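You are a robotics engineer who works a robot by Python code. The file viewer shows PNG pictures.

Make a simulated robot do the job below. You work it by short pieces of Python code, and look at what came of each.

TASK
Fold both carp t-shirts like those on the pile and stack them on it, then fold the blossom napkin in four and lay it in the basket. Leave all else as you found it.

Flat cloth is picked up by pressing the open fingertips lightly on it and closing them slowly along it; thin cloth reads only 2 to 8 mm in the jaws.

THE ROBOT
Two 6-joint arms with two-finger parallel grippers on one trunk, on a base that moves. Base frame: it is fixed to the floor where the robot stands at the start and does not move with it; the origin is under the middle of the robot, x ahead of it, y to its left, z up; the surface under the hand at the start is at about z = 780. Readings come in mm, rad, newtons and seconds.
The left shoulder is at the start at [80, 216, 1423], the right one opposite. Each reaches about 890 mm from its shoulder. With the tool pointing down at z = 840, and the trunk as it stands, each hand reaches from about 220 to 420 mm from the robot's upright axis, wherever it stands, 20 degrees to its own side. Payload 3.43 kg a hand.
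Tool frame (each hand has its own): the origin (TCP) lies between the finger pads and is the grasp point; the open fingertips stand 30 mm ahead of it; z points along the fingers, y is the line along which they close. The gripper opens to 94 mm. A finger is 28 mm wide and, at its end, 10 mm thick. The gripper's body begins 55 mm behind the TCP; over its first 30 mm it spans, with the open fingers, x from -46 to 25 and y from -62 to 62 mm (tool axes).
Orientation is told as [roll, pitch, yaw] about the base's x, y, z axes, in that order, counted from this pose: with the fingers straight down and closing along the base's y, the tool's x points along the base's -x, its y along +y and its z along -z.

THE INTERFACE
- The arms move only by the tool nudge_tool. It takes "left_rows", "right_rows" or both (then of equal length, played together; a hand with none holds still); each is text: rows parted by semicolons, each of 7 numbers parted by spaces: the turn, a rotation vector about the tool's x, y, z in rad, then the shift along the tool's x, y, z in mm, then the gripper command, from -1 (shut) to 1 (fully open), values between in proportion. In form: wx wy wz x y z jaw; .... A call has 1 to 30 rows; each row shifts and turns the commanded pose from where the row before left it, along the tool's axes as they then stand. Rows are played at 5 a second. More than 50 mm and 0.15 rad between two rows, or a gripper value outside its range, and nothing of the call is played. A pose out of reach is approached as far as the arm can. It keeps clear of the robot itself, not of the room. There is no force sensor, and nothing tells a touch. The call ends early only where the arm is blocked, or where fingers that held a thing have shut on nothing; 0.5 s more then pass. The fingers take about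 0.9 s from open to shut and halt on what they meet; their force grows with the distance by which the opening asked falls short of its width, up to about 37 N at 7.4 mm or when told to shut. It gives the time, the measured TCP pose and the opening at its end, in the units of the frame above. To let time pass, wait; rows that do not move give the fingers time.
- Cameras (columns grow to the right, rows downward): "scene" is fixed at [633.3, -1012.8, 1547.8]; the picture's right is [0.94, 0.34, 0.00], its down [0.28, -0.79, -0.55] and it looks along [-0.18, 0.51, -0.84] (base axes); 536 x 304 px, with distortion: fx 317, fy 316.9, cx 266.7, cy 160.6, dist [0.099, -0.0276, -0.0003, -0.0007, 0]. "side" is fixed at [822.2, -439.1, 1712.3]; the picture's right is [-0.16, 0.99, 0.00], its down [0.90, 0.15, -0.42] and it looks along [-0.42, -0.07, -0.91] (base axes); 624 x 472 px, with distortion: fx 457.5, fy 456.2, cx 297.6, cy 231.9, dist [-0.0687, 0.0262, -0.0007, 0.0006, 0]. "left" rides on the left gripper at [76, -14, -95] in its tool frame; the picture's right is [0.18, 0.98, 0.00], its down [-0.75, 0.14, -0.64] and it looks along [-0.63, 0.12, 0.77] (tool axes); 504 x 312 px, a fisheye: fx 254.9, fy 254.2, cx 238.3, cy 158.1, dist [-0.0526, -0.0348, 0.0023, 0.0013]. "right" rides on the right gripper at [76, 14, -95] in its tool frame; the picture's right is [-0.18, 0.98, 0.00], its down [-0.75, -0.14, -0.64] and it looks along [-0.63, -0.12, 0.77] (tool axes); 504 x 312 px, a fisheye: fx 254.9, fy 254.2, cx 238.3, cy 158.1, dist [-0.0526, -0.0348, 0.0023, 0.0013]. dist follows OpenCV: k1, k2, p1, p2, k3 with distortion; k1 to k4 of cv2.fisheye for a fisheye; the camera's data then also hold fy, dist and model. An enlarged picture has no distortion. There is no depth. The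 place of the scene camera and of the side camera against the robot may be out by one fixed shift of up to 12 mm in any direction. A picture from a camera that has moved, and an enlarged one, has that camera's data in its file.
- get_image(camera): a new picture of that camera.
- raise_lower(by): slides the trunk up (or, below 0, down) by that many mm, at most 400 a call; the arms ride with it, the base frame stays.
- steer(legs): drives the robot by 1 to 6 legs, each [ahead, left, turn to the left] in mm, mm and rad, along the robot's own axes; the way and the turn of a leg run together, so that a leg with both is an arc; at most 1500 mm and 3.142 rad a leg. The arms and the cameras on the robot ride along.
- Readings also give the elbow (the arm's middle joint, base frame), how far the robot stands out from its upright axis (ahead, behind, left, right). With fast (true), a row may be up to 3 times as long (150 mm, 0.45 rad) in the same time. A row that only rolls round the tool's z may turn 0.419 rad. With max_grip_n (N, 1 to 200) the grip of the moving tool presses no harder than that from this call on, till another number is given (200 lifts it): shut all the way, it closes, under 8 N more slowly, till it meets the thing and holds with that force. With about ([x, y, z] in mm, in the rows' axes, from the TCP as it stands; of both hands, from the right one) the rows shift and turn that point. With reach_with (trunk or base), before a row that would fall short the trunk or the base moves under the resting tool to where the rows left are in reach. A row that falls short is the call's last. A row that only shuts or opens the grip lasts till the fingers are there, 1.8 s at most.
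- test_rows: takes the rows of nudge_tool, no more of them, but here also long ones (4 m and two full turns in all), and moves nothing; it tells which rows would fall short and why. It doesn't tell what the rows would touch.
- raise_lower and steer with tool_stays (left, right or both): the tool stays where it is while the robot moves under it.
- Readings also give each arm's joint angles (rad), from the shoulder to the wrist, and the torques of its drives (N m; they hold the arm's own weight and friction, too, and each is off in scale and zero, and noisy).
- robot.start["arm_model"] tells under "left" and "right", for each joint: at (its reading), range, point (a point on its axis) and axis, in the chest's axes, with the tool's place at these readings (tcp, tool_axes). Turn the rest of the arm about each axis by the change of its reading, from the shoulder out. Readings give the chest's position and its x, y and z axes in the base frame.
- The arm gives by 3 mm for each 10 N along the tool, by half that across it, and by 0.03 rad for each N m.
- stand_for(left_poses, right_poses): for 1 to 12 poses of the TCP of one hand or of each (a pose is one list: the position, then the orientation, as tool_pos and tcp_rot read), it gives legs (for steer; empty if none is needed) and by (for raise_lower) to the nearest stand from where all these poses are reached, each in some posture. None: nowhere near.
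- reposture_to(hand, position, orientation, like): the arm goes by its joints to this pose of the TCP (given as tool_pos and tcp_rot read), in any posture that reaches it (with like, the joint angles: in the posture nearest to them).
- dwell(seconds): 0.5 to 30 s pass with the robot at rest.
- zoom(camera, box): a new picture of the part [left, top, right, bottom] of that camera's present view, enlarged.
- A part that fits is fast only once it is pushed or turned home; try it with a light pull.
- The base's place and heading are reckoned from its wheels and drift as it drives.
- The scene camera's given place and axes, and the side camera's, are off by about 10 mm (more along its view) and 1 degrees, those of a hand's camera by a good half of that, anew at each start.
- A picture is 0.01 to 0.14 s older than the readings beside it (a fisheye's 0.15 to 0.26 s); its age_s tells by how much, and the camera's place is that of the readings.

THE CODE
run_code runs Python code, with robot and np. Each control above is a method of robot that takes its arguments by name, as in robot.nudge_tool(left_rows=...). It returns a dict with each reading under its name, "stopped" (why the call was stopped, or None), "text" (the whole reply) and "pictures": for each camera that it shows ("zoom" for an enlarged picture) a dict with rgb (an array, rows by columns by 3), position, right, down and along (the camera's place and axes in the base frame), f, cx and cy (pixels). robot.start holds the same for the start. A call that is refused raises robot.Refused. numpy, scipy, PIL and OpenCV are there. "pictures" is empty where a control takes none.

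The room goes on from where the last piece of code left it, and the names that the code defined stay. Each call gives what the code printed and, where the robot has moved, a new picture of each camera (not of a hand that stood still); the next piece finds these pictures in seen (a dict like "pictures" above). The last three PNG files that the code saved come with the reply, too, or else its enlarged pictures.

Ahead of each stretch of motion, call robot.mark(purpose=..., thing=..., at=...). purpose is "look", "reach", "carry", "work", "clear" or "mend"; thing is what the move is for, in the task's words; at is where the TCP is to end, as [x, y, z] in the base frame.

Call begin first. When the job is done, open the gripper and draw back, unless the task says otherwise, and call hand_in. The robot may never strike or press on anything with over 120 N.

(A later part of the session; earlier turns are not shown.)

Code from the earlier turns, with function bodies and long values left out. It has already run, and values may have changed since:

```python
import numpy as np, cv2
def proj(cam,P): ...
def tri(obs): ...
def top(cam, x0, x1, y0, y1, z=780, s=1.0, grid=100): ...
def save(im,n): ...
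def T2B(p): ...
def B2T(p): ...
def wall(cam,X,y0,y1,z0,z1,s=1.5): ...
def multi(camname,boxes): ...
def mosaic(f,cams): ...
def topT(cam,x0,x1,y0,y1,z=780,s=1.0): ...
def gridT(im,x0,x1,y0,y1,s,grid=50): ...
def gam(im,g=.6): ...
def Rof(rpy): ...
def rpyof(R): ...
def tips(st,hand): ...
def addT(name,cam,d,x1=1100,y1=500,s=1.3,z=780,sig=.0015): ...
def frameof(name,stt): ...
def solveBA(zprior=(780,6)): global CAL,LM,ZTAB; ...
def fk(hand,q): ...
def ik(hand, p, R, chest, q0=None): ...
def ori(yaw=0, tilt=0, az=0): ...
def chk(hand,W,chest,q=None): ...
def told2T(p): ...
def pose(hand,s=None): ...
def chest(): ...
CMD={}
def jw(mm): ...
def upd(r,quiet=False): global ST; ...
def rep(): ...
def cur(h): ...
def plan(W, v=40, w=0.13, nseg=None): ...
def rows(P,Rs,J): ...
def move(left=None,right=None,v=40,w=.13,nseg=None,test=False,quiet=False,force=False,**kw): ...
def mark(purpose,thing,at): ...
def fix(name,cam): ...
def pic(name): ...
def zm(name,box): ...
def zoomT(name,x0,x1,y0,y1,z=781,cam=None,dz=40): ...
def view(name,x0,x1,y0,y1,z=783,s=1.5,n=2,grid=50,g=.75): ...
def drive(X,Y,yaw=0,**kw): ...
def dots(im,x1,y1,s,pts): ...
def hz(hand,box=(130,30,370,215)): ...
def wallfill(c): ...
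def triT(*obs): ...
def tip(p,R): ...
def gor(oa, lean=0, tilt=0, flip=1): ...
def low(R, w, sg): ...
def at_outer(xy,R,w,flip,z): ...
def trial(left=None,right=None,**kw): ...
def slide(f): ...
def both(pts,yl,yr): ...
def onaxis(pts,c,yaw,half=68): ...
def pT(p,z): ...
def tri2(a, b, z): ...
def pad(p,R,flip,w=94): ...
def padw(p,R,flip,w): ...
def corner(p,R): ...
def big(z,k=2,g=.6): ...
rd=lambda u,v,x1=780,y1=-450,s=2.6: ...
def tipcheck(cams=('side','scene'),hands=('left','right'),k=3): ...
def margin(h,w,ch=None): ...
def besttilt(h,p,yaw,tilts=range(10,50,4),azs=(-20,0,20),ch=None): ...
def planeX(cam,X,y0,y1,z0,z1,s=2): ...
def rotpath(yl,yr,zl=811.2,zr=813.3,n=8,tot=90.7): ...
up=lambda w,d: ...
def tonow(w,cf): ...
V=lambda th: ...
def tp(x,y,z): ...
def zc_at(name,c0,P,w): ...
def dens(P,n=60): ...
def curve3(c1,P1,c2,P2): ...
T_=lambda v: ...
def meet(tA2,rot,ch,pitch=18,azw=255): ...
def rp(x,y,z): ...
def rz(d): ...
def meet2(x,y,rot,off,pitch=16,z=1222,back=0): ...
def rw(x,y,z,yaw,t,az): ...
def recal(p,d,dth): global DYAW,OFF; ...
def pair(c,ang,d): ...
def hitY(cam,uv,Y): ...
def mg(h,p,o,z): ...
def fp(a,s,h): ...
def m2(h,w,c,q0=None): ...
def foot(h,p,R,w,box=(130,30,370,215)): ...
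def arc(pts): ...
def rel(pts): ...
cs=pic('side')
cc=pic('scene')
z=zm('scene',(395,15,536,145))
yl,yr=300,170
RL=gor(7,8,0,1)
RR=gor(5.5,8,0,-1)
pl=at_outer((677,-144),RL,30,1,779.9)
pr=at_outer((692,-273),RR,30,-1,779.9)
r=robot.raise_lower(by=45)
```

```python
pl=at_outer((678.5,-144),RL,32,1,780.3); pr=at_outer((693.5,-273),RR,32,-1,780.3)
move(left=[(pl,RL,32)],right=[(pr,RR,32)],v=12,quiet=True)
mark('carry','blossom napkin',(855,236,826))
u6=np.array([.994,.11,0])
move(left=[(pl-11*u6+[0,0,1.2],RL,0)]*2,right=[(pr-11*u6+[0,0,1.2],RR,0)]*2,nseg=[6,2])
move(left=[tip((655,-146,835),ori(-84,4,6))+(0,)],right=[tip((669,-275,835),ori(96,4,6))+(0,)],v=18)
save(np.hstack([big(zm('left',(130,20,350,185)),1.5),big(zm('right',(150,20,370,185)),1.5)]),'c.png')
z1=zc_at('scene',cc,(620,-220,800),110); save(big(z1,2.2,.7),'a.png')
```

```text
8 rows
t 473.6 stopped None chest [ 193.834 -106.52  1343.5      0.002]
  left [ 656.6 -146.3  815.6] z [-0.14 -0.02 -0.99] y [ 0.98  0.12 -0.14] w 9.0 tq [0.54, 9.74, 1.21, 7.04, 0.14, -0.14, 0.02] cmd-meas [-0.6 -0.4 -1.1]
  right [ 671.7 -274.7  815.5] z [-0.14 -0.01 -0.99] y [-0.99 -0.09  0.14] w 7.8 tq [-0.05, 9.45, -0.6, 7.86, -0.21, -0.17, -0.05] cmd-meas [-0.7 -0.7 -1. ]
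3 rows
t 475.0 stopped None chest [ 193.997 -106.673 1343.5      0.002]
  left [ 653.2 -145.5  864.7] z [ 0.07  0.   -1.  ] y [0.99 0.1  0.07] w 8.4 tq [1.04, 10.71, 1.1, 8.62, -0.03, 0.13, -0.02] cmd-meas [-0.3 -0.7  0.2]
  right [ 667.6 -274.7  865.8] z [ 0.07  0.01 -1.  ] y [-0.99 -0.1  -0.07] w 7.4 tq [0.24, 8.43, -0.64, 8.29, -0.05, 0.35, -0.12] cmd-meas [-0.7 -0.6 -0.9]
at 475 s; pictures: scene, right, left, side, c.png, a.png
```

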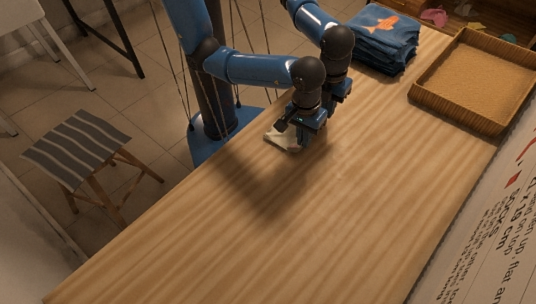

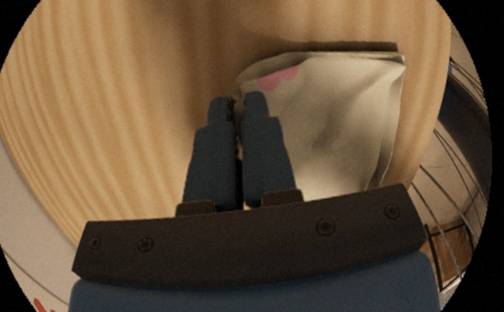

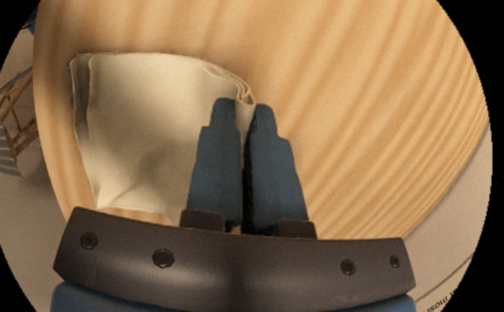

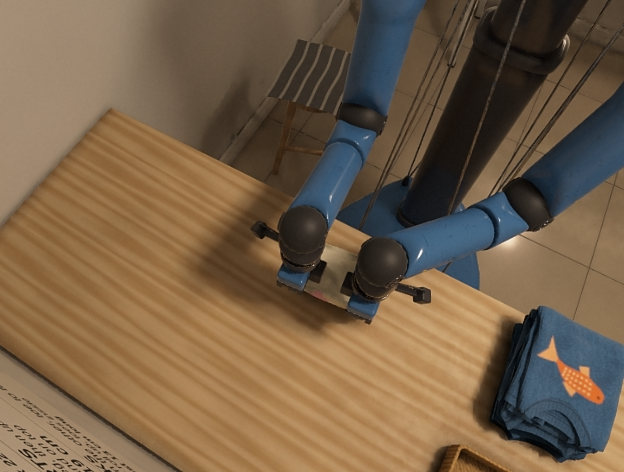

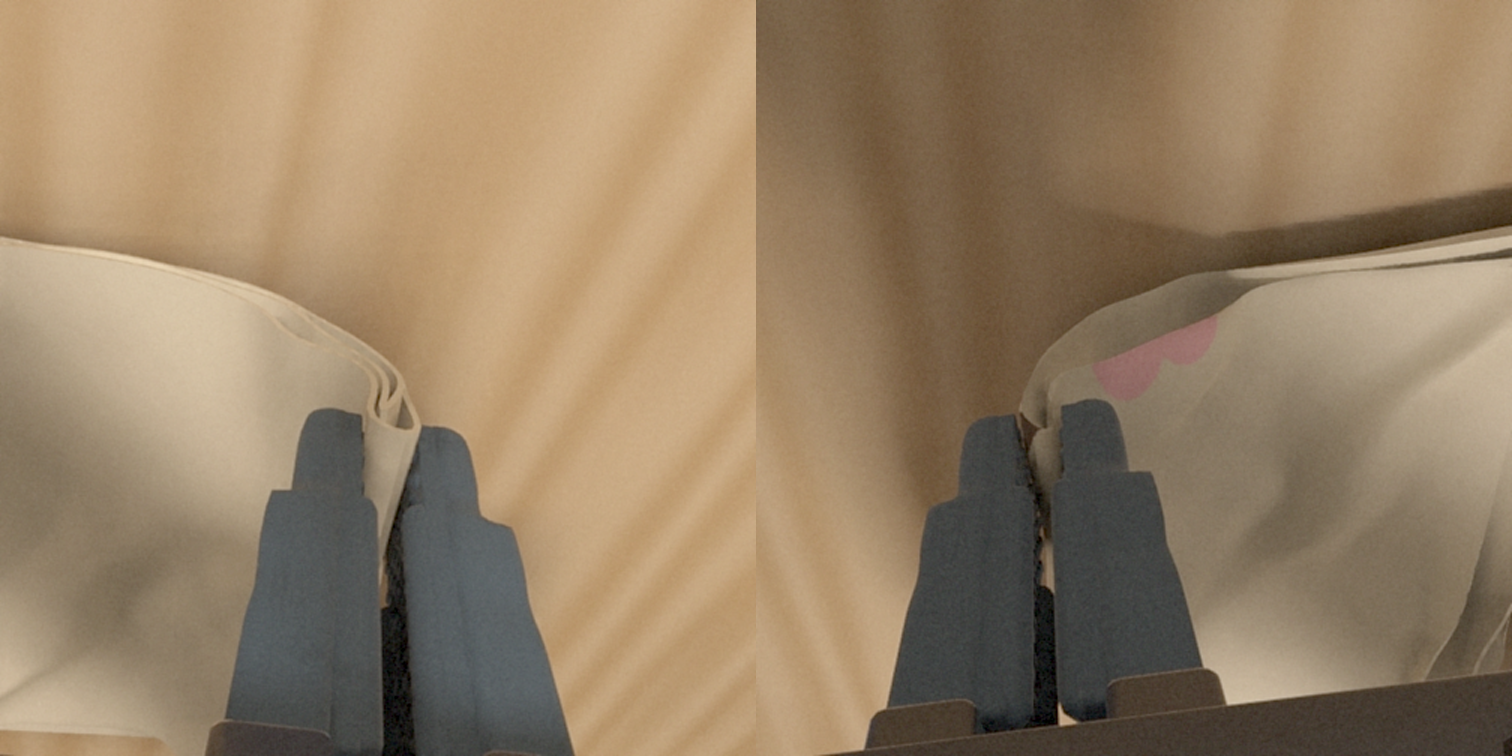

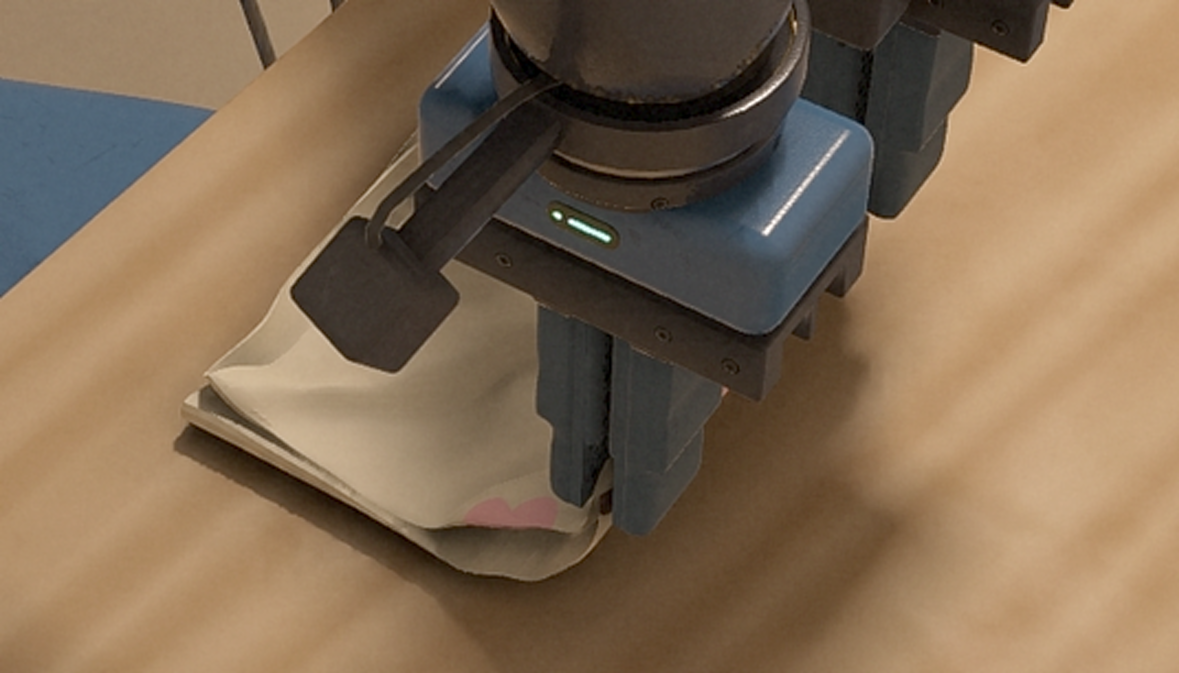

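```python
def hp(x,y,z,t,yaw=0,op=0):
    n=np.array([-np.sin(np.radians(yaw)),np.cos(np.radians(yaw)),0]); c=np.array([x,y,z],float)
    return tip(c+64.9*n,ori(-90+yaw,t,yaw))+(op,),tip(c-64.9*n,ori(90+yaw,t,yaw))+(op,)
def hps(pts):
    W=[hp(*p) for p in pts]; return dict(left=[w[0] for w in W],right=[w[1] for w in W])
A=hps([(690,-200,915,18,5),(780,-130,990,30,2.5),(930,-20,1030,38,0)])
move(**A,v=[24,32,32])
save(np.hstack([hz('left',(60,0,440,260)),hz('right',(60,0,440,260))]),'c.png')
z1=zc_at('scene',cc,(930,-20,950),170); save(big(z1,2.2,.7),'a.png')
```

```text
15 rows
t 478.7 stopped None chest [ 193.562 -106.94  1343.5      0.002]
  left [ 912.2   45.2 1052.2] z [ 0.62 -0.   -0.79] y [0.79 0.   0.62] w 3.4 tq [0.67, 14.09, 0.9, 9.35, -0.28, 0.75, -0.03] cmd-meas [-0.6 -0.3  1.4]
  right [ 911.8  -83.8 1054.1] z [ 0.61  0.   -0.79] y [-0.79 -0.   -0.61] w 7.8 tq [0.51, 17.03, -0.4, 9.43, -0.31, 1.16, -0.15] cmd-meas [-0.3 -1.1 -0.5]
at 481 s; pictures: scene, right, left, side, c.png, a.png
```

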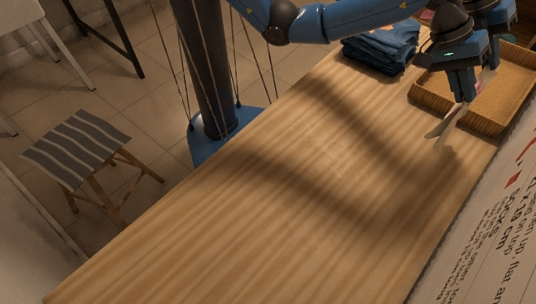

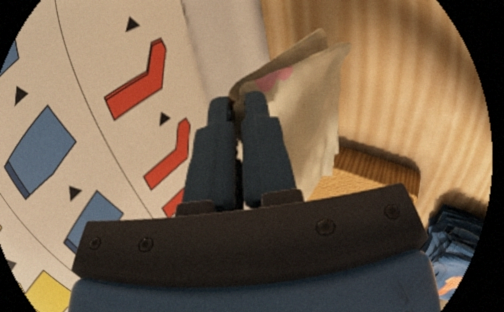

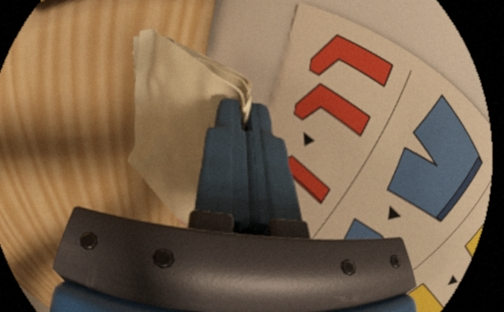

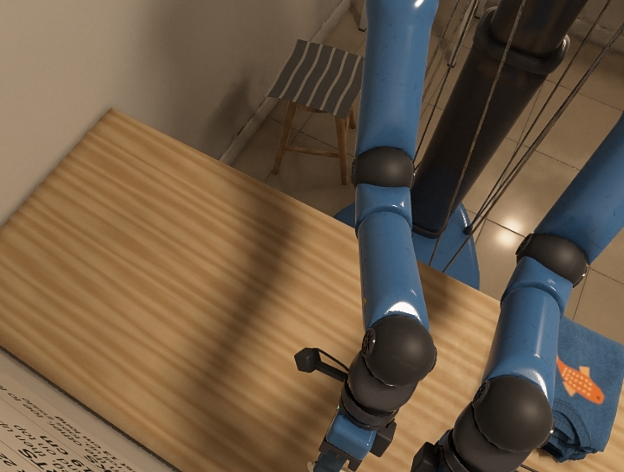

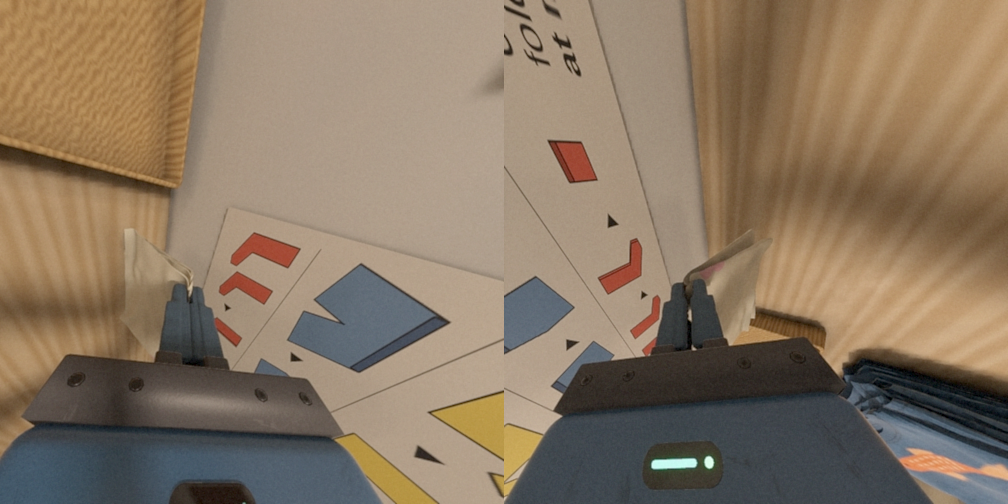

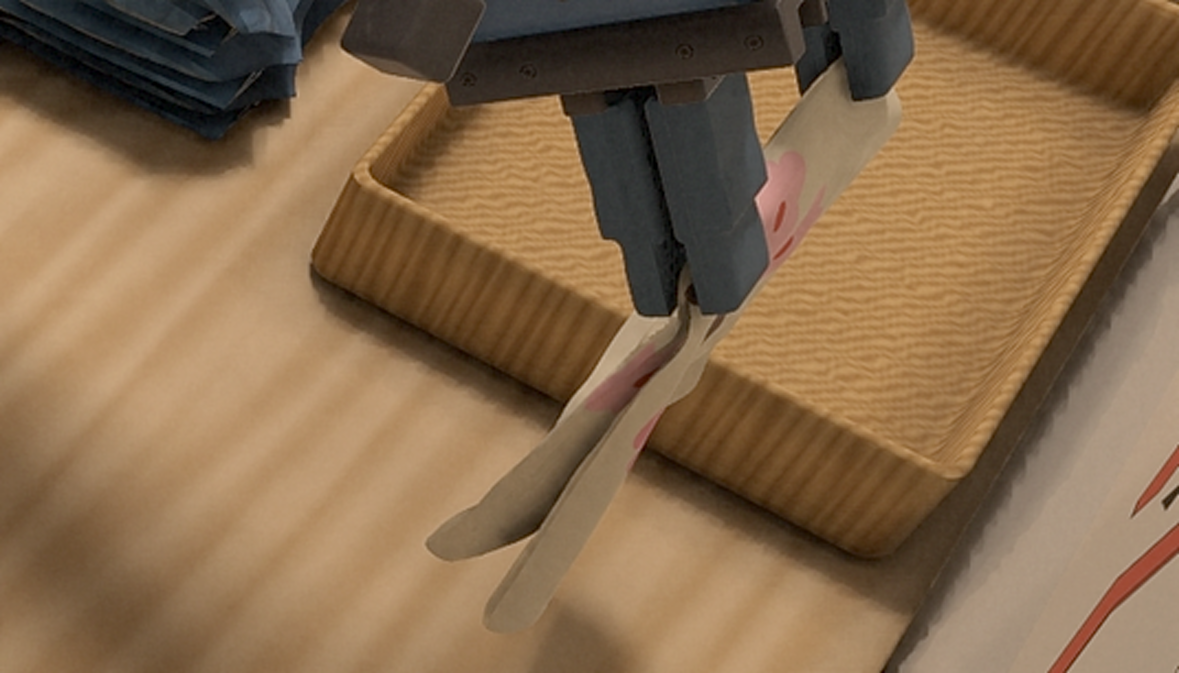

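```python
zl=zm('left',(115,15,295,150)); zr=zm('right',(200,15,380,150)); zs=zc_at('scene',cc,(930,-50,940),90)
save(np.hstack([big(zl,1.6),big(zr,1.6)]),'a.png'); save(big(zs,2.2,.7),'b.png')
save(big(zm('left',(210,55,280,125)),2),'c.png')
print(zl['rgb'].shape,zr['rgb'].shape,zs['rgb'].shape)
```

```text
(504, 504, 3) (504, 504, 3) (306, 536, 3)
at 483 s; pictures: a.png, b.png, c.png
```

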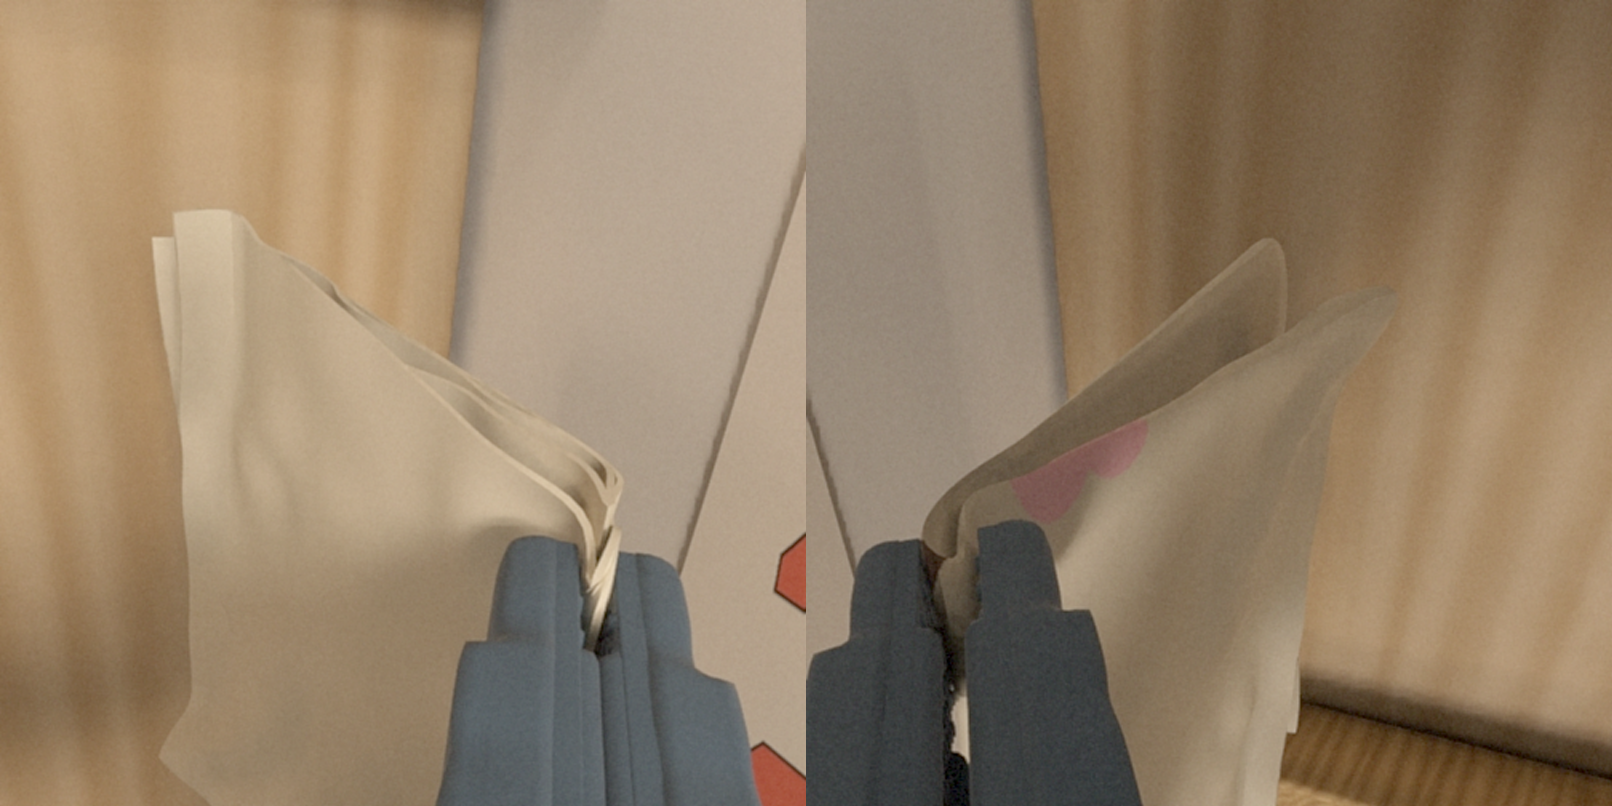

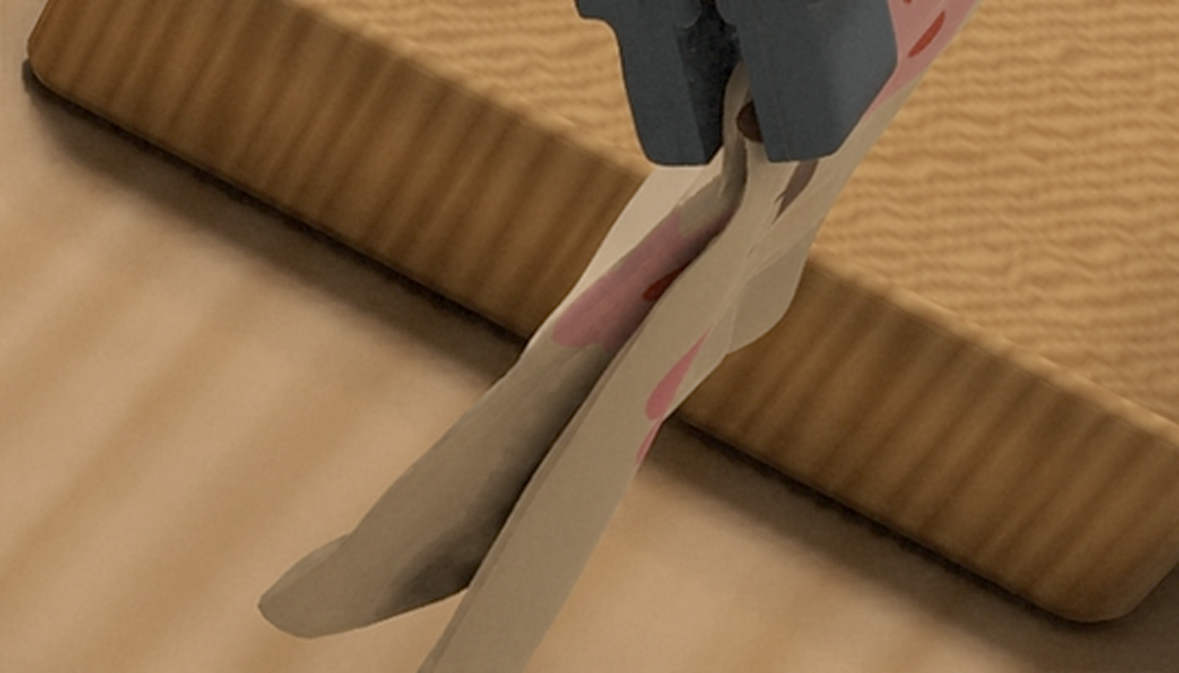

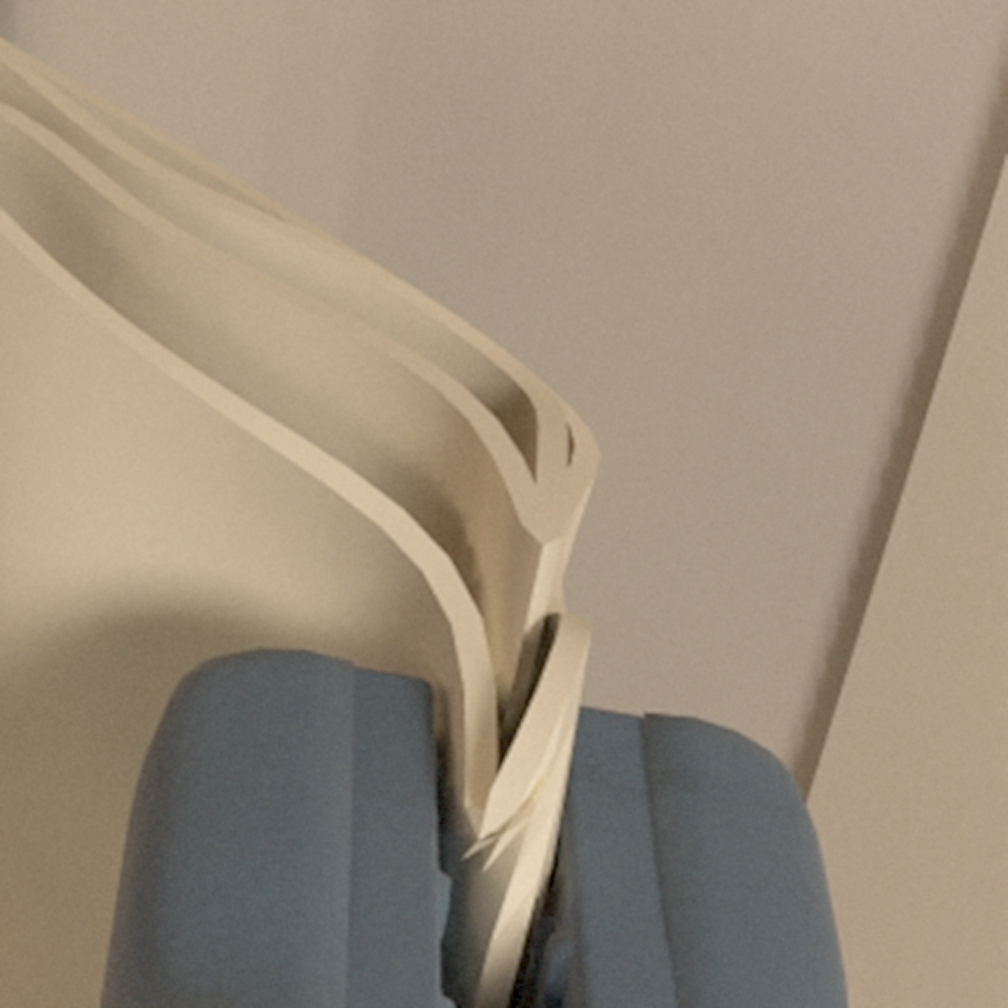

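```python
print(triT((zr,(368,182)),(zs,(118,276))))
drive(194,152,0.002)
zl=zm('left',(115,15,295,150)); zr=zm('right',(200,15,380,150)); cc=pic('scene'); zs=zc_at('scene',cc,(930,230,900),110)
save(np.hstack([big(zl,1.5),big(zr,1.5)]),'a.png'); save(big(zs,2.2,.7),'b.png')
```

```text
(array([909.1, -90.9, 882.9]), [1.6, 1.6])
t 484.7 stopped None chest [ 194.781  153.287 1343.5      0.004]
  left [ 913.2  306.2 1051.2] z [ 0.61 -0.   -0.79] y [0.79 0.01 0.61] w 3.4 tq [0.18, 14.7, 1.07, 9.01, -0.11, 0.83, -0.02] 
  right [ 913.   177.1 1053.1] z [ 0.61 -0.01 -0.79] y [-0.79 -0.   -0.61] w 7.8 tq [1.24, 17.21, -0.65, 9.37, -0.48, 1.03, -0.08]
at 486 s; pictures: scene, right, left, side, a.png, b.png
```

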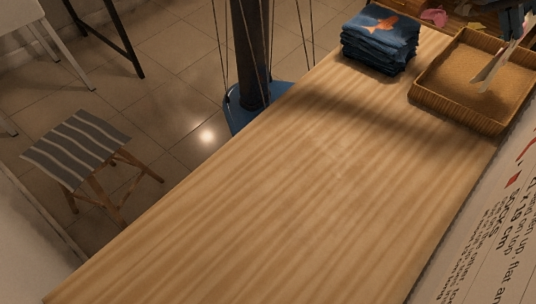

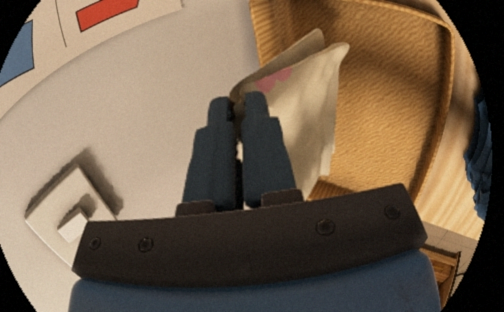

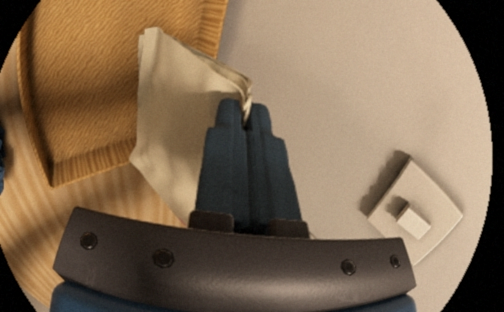

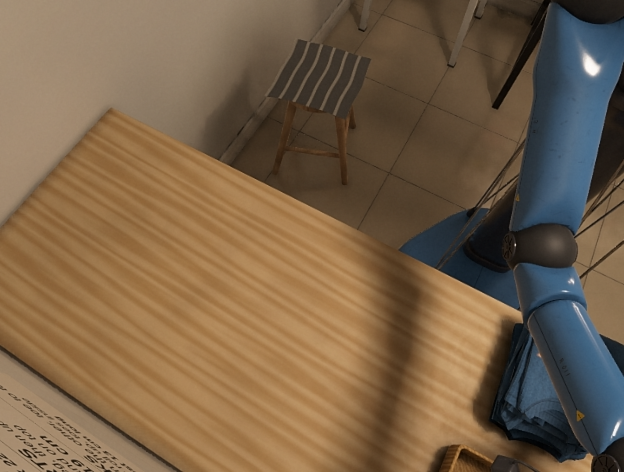

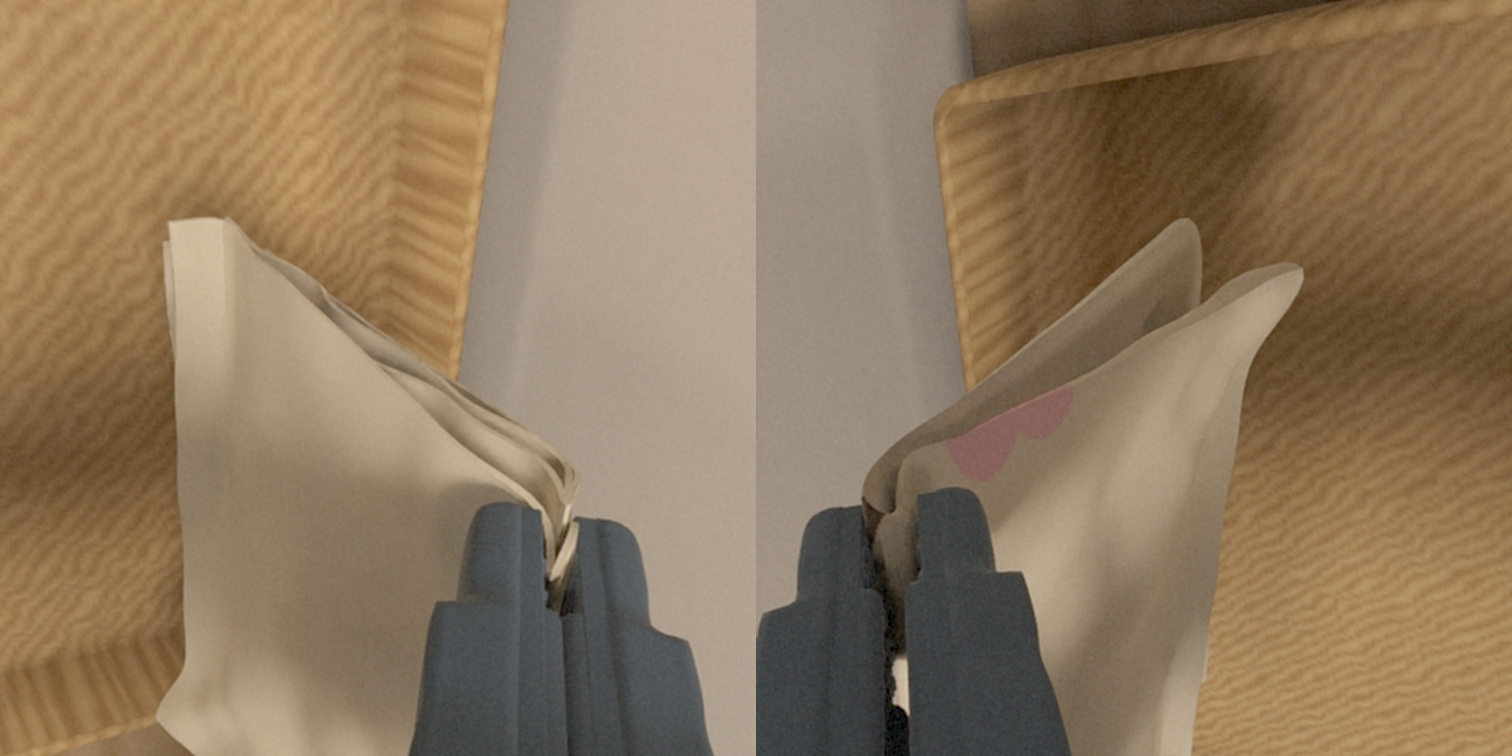

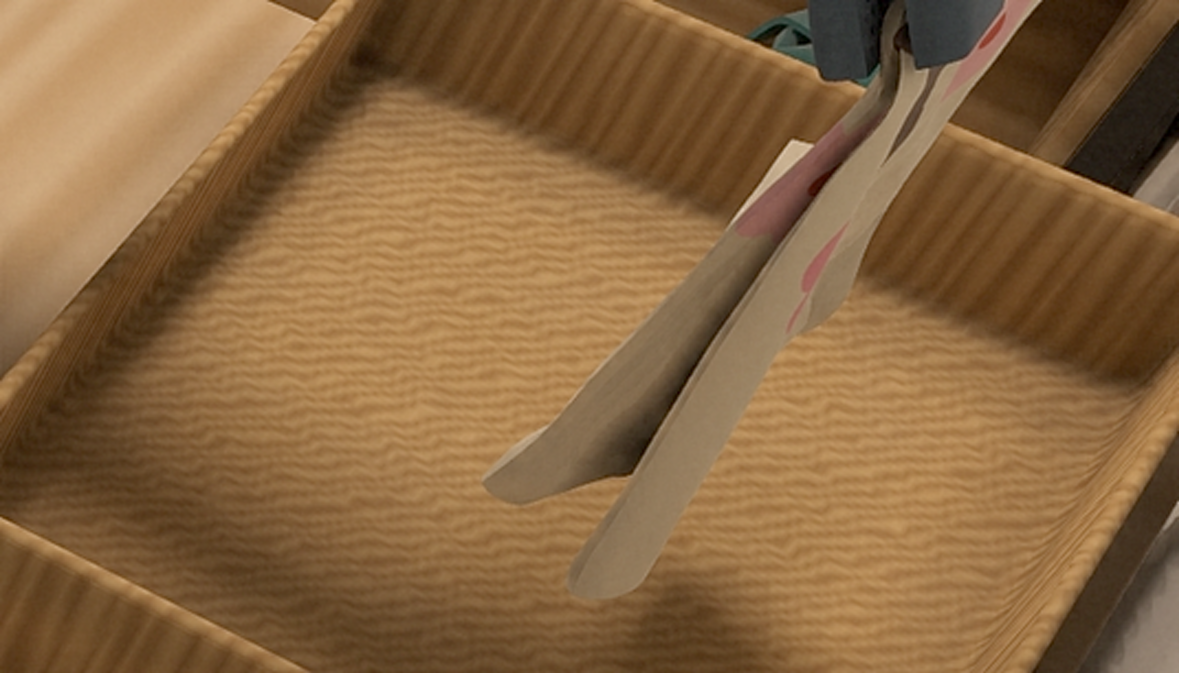

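```python
ims=[]
for h in('left','right'):
    c=pic(h); im=cv2.resize(gam(c['rgb'],.7),None,fx=2,fy=2)
    for z,(x0,x1,y0,y1),col in((842,(783,1045,117,464),(255,0,0)),(787,(789,1039,123,458),(0,255,0))):
        P=np.array([[x0,y0],[x1,y0],[x1,y1],[x0,y1],[x0,y0]],float); Q=np.vstack([np.linspace(P[i],P[i+1],14) for i in range(4)])
        for u in proj(c,T2B(np.c_[Q,np.full(len(Q),z)])): cv2.circle(im,tuple((u*2).round().astype(int).tolist()),2,col,-1)
    ims.append(im)
save(np.vstack(ims),'a.png')
A=hps([(985,241,985,39),(1008,241,945,40),(968,241,929,38),(928,241,900,34),(893,241,858,29),(868,241,824,24),(856,241,807,22)])
move(**A,v=[24,16,14,18,18,14,8],test=True)
```

```text
TEST 22 rows: every row is in reach
at 486 s; pictures: scene, side, a.png
```

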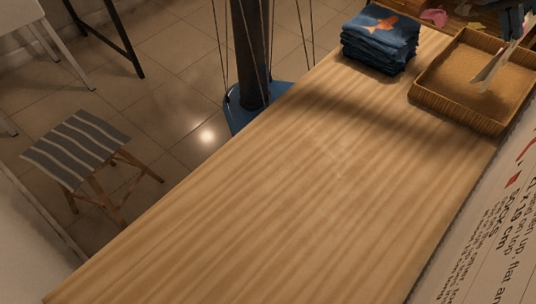

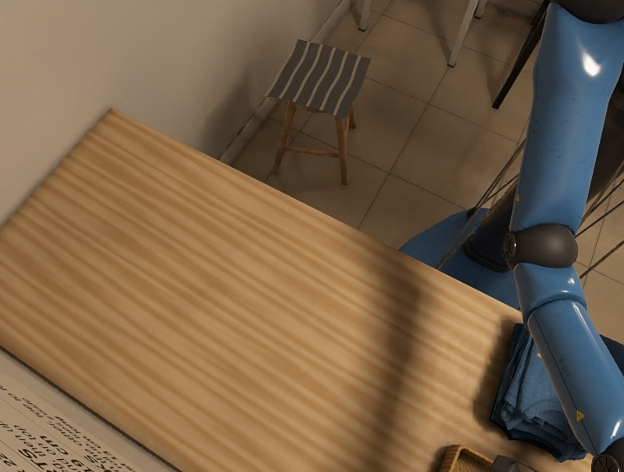

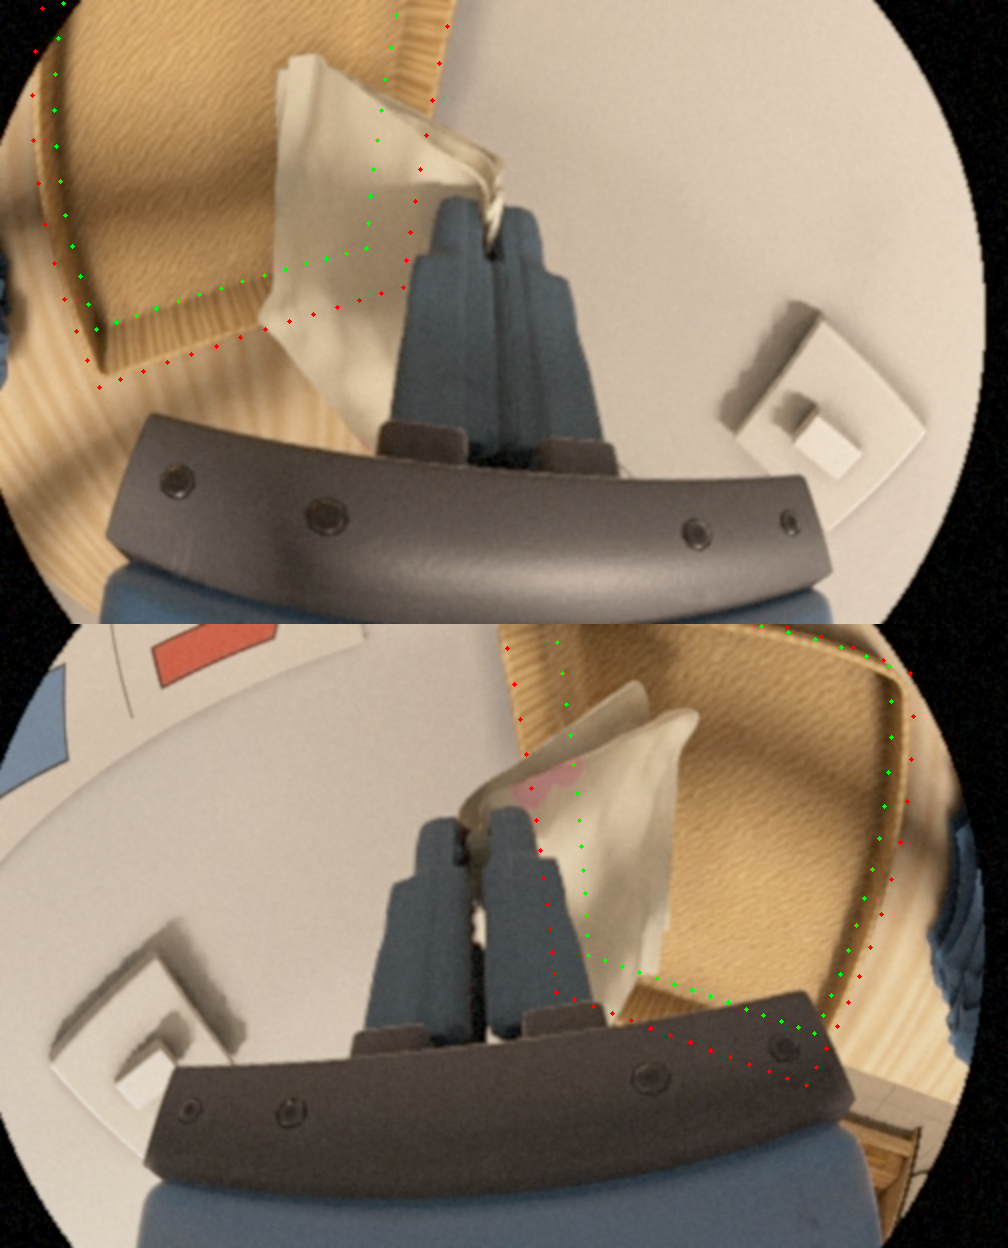

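```python
mark('carry','blossom napkin',(851,241,837))
A=hps([(990,241,985,39),(1013,241,945,40),(974,241,929,38),(934,241,900,34),(899,241,858,29),(875,241,825,24),(863,241,809,22)])
move(**A,v=[24,16,14,18,18,14,8])
zl=zm('left',(100,0,420,240)); zr=zm('right',(80,0,400,240)); cc=pic('scene'); zs=zc_at('scene',cc,(920,240,800),110)
save(np.hstack([big(zl,1.5),big(zr,1.5)]),'a.png'); save(big(zs,2.2,.7),'b.png')
```

```text
22 rows
t 491.4 stopped None chest [ 194.523  149.356 1343.5      0.004]
  left [850.9 303.3 838.5] z [ 0.38 -0.   -0.93] y [ 0.93 -0.    0.38] w 3.4 tq [0.89, 12.86, 0.98, 9.43, -0.22, 0.39, 0.0] cmd-meas [ 0.8  2.6 -1.7]
  right [851.6 173.8 837.7] z [ 0.37  0.01 -0.93] y [-0.93  0.   -0.37] w 7.8 tq [0.42, 16.09, -0.76, 9.23, -0.35, 0.58, -0.06] cmd-meas [ 0.1  2.3 -0.9]
at 491 s; pictures: scene, right, left, side, a.png, b.png
```

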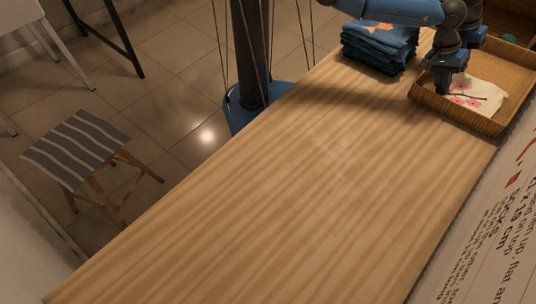

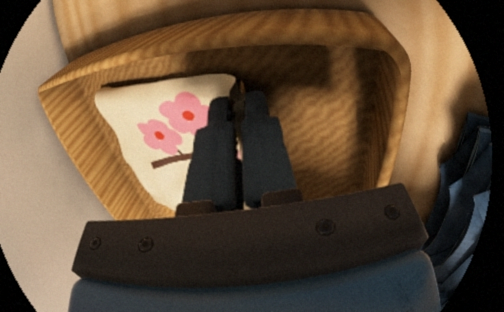

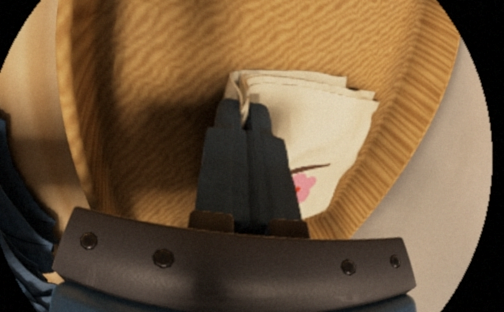

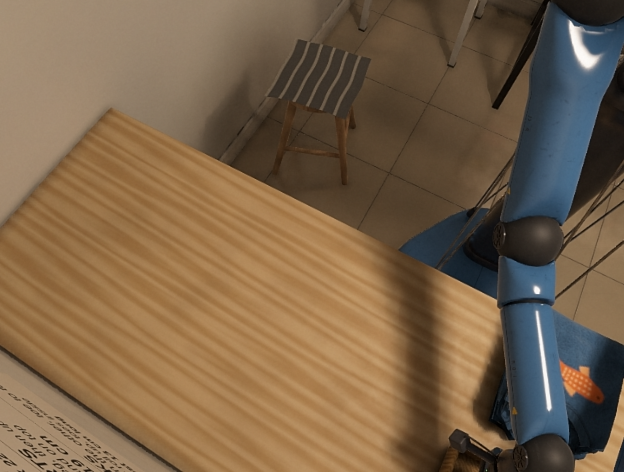

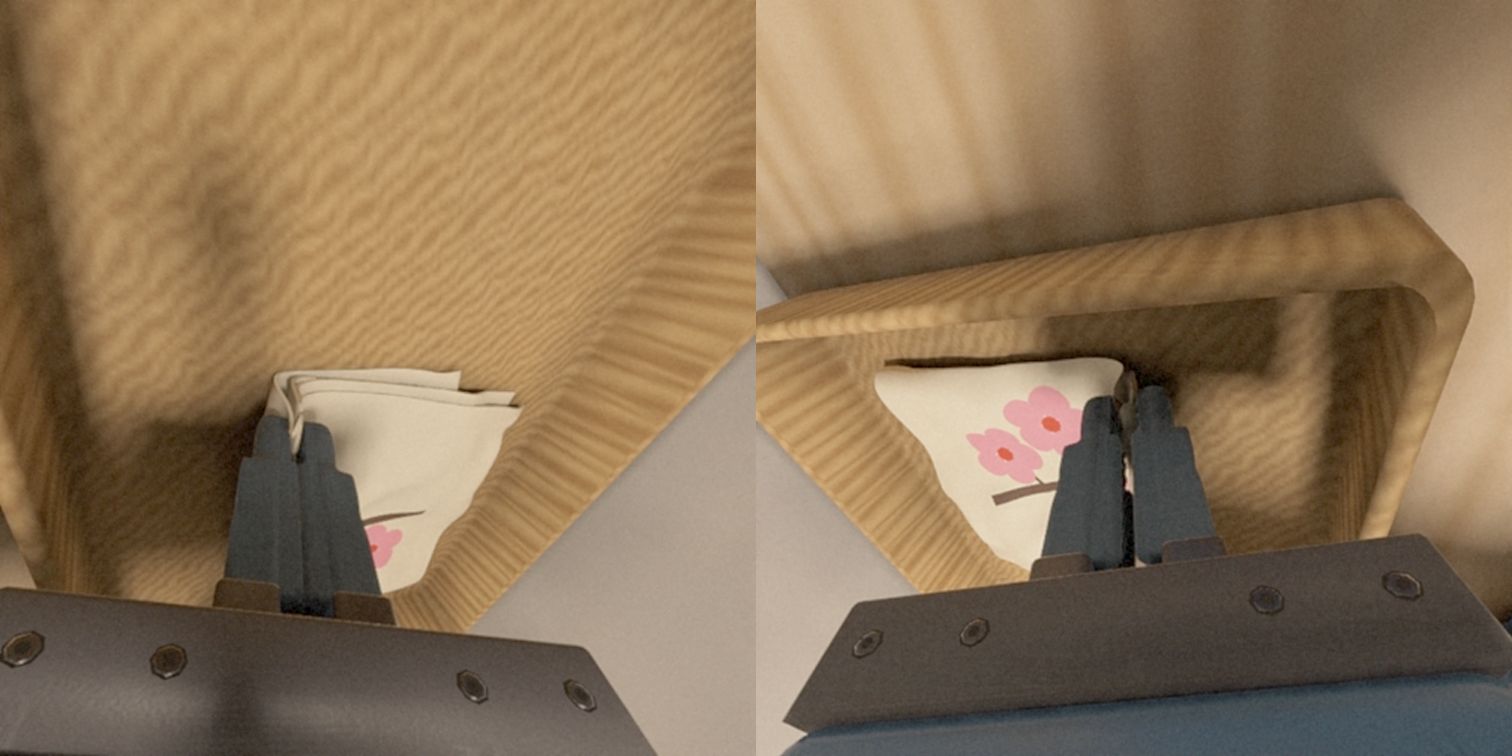

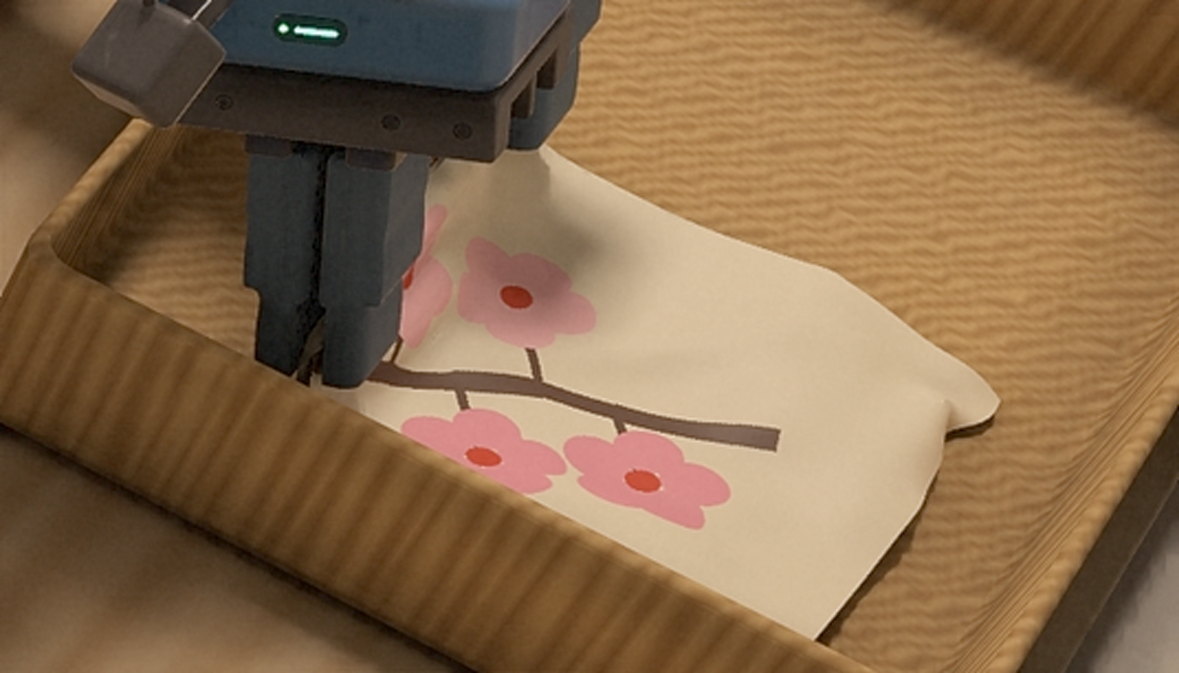

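```python
save(view('left',820,1060,200,380,z=790,s=5,n=2,grid=20),'a.png')
save(np.vstack([big(zm('left',(210,45,400,125)),2)[200:800],big(zm('right',(80,50,270,130)),2)[200:800]]),'b.png')
save(view('right',820,1060,120,300,z=790,s=5,n=2,grid=20),'c.png')
```

```text
at 491 s; pictures: a.png, b.png, c.png
```

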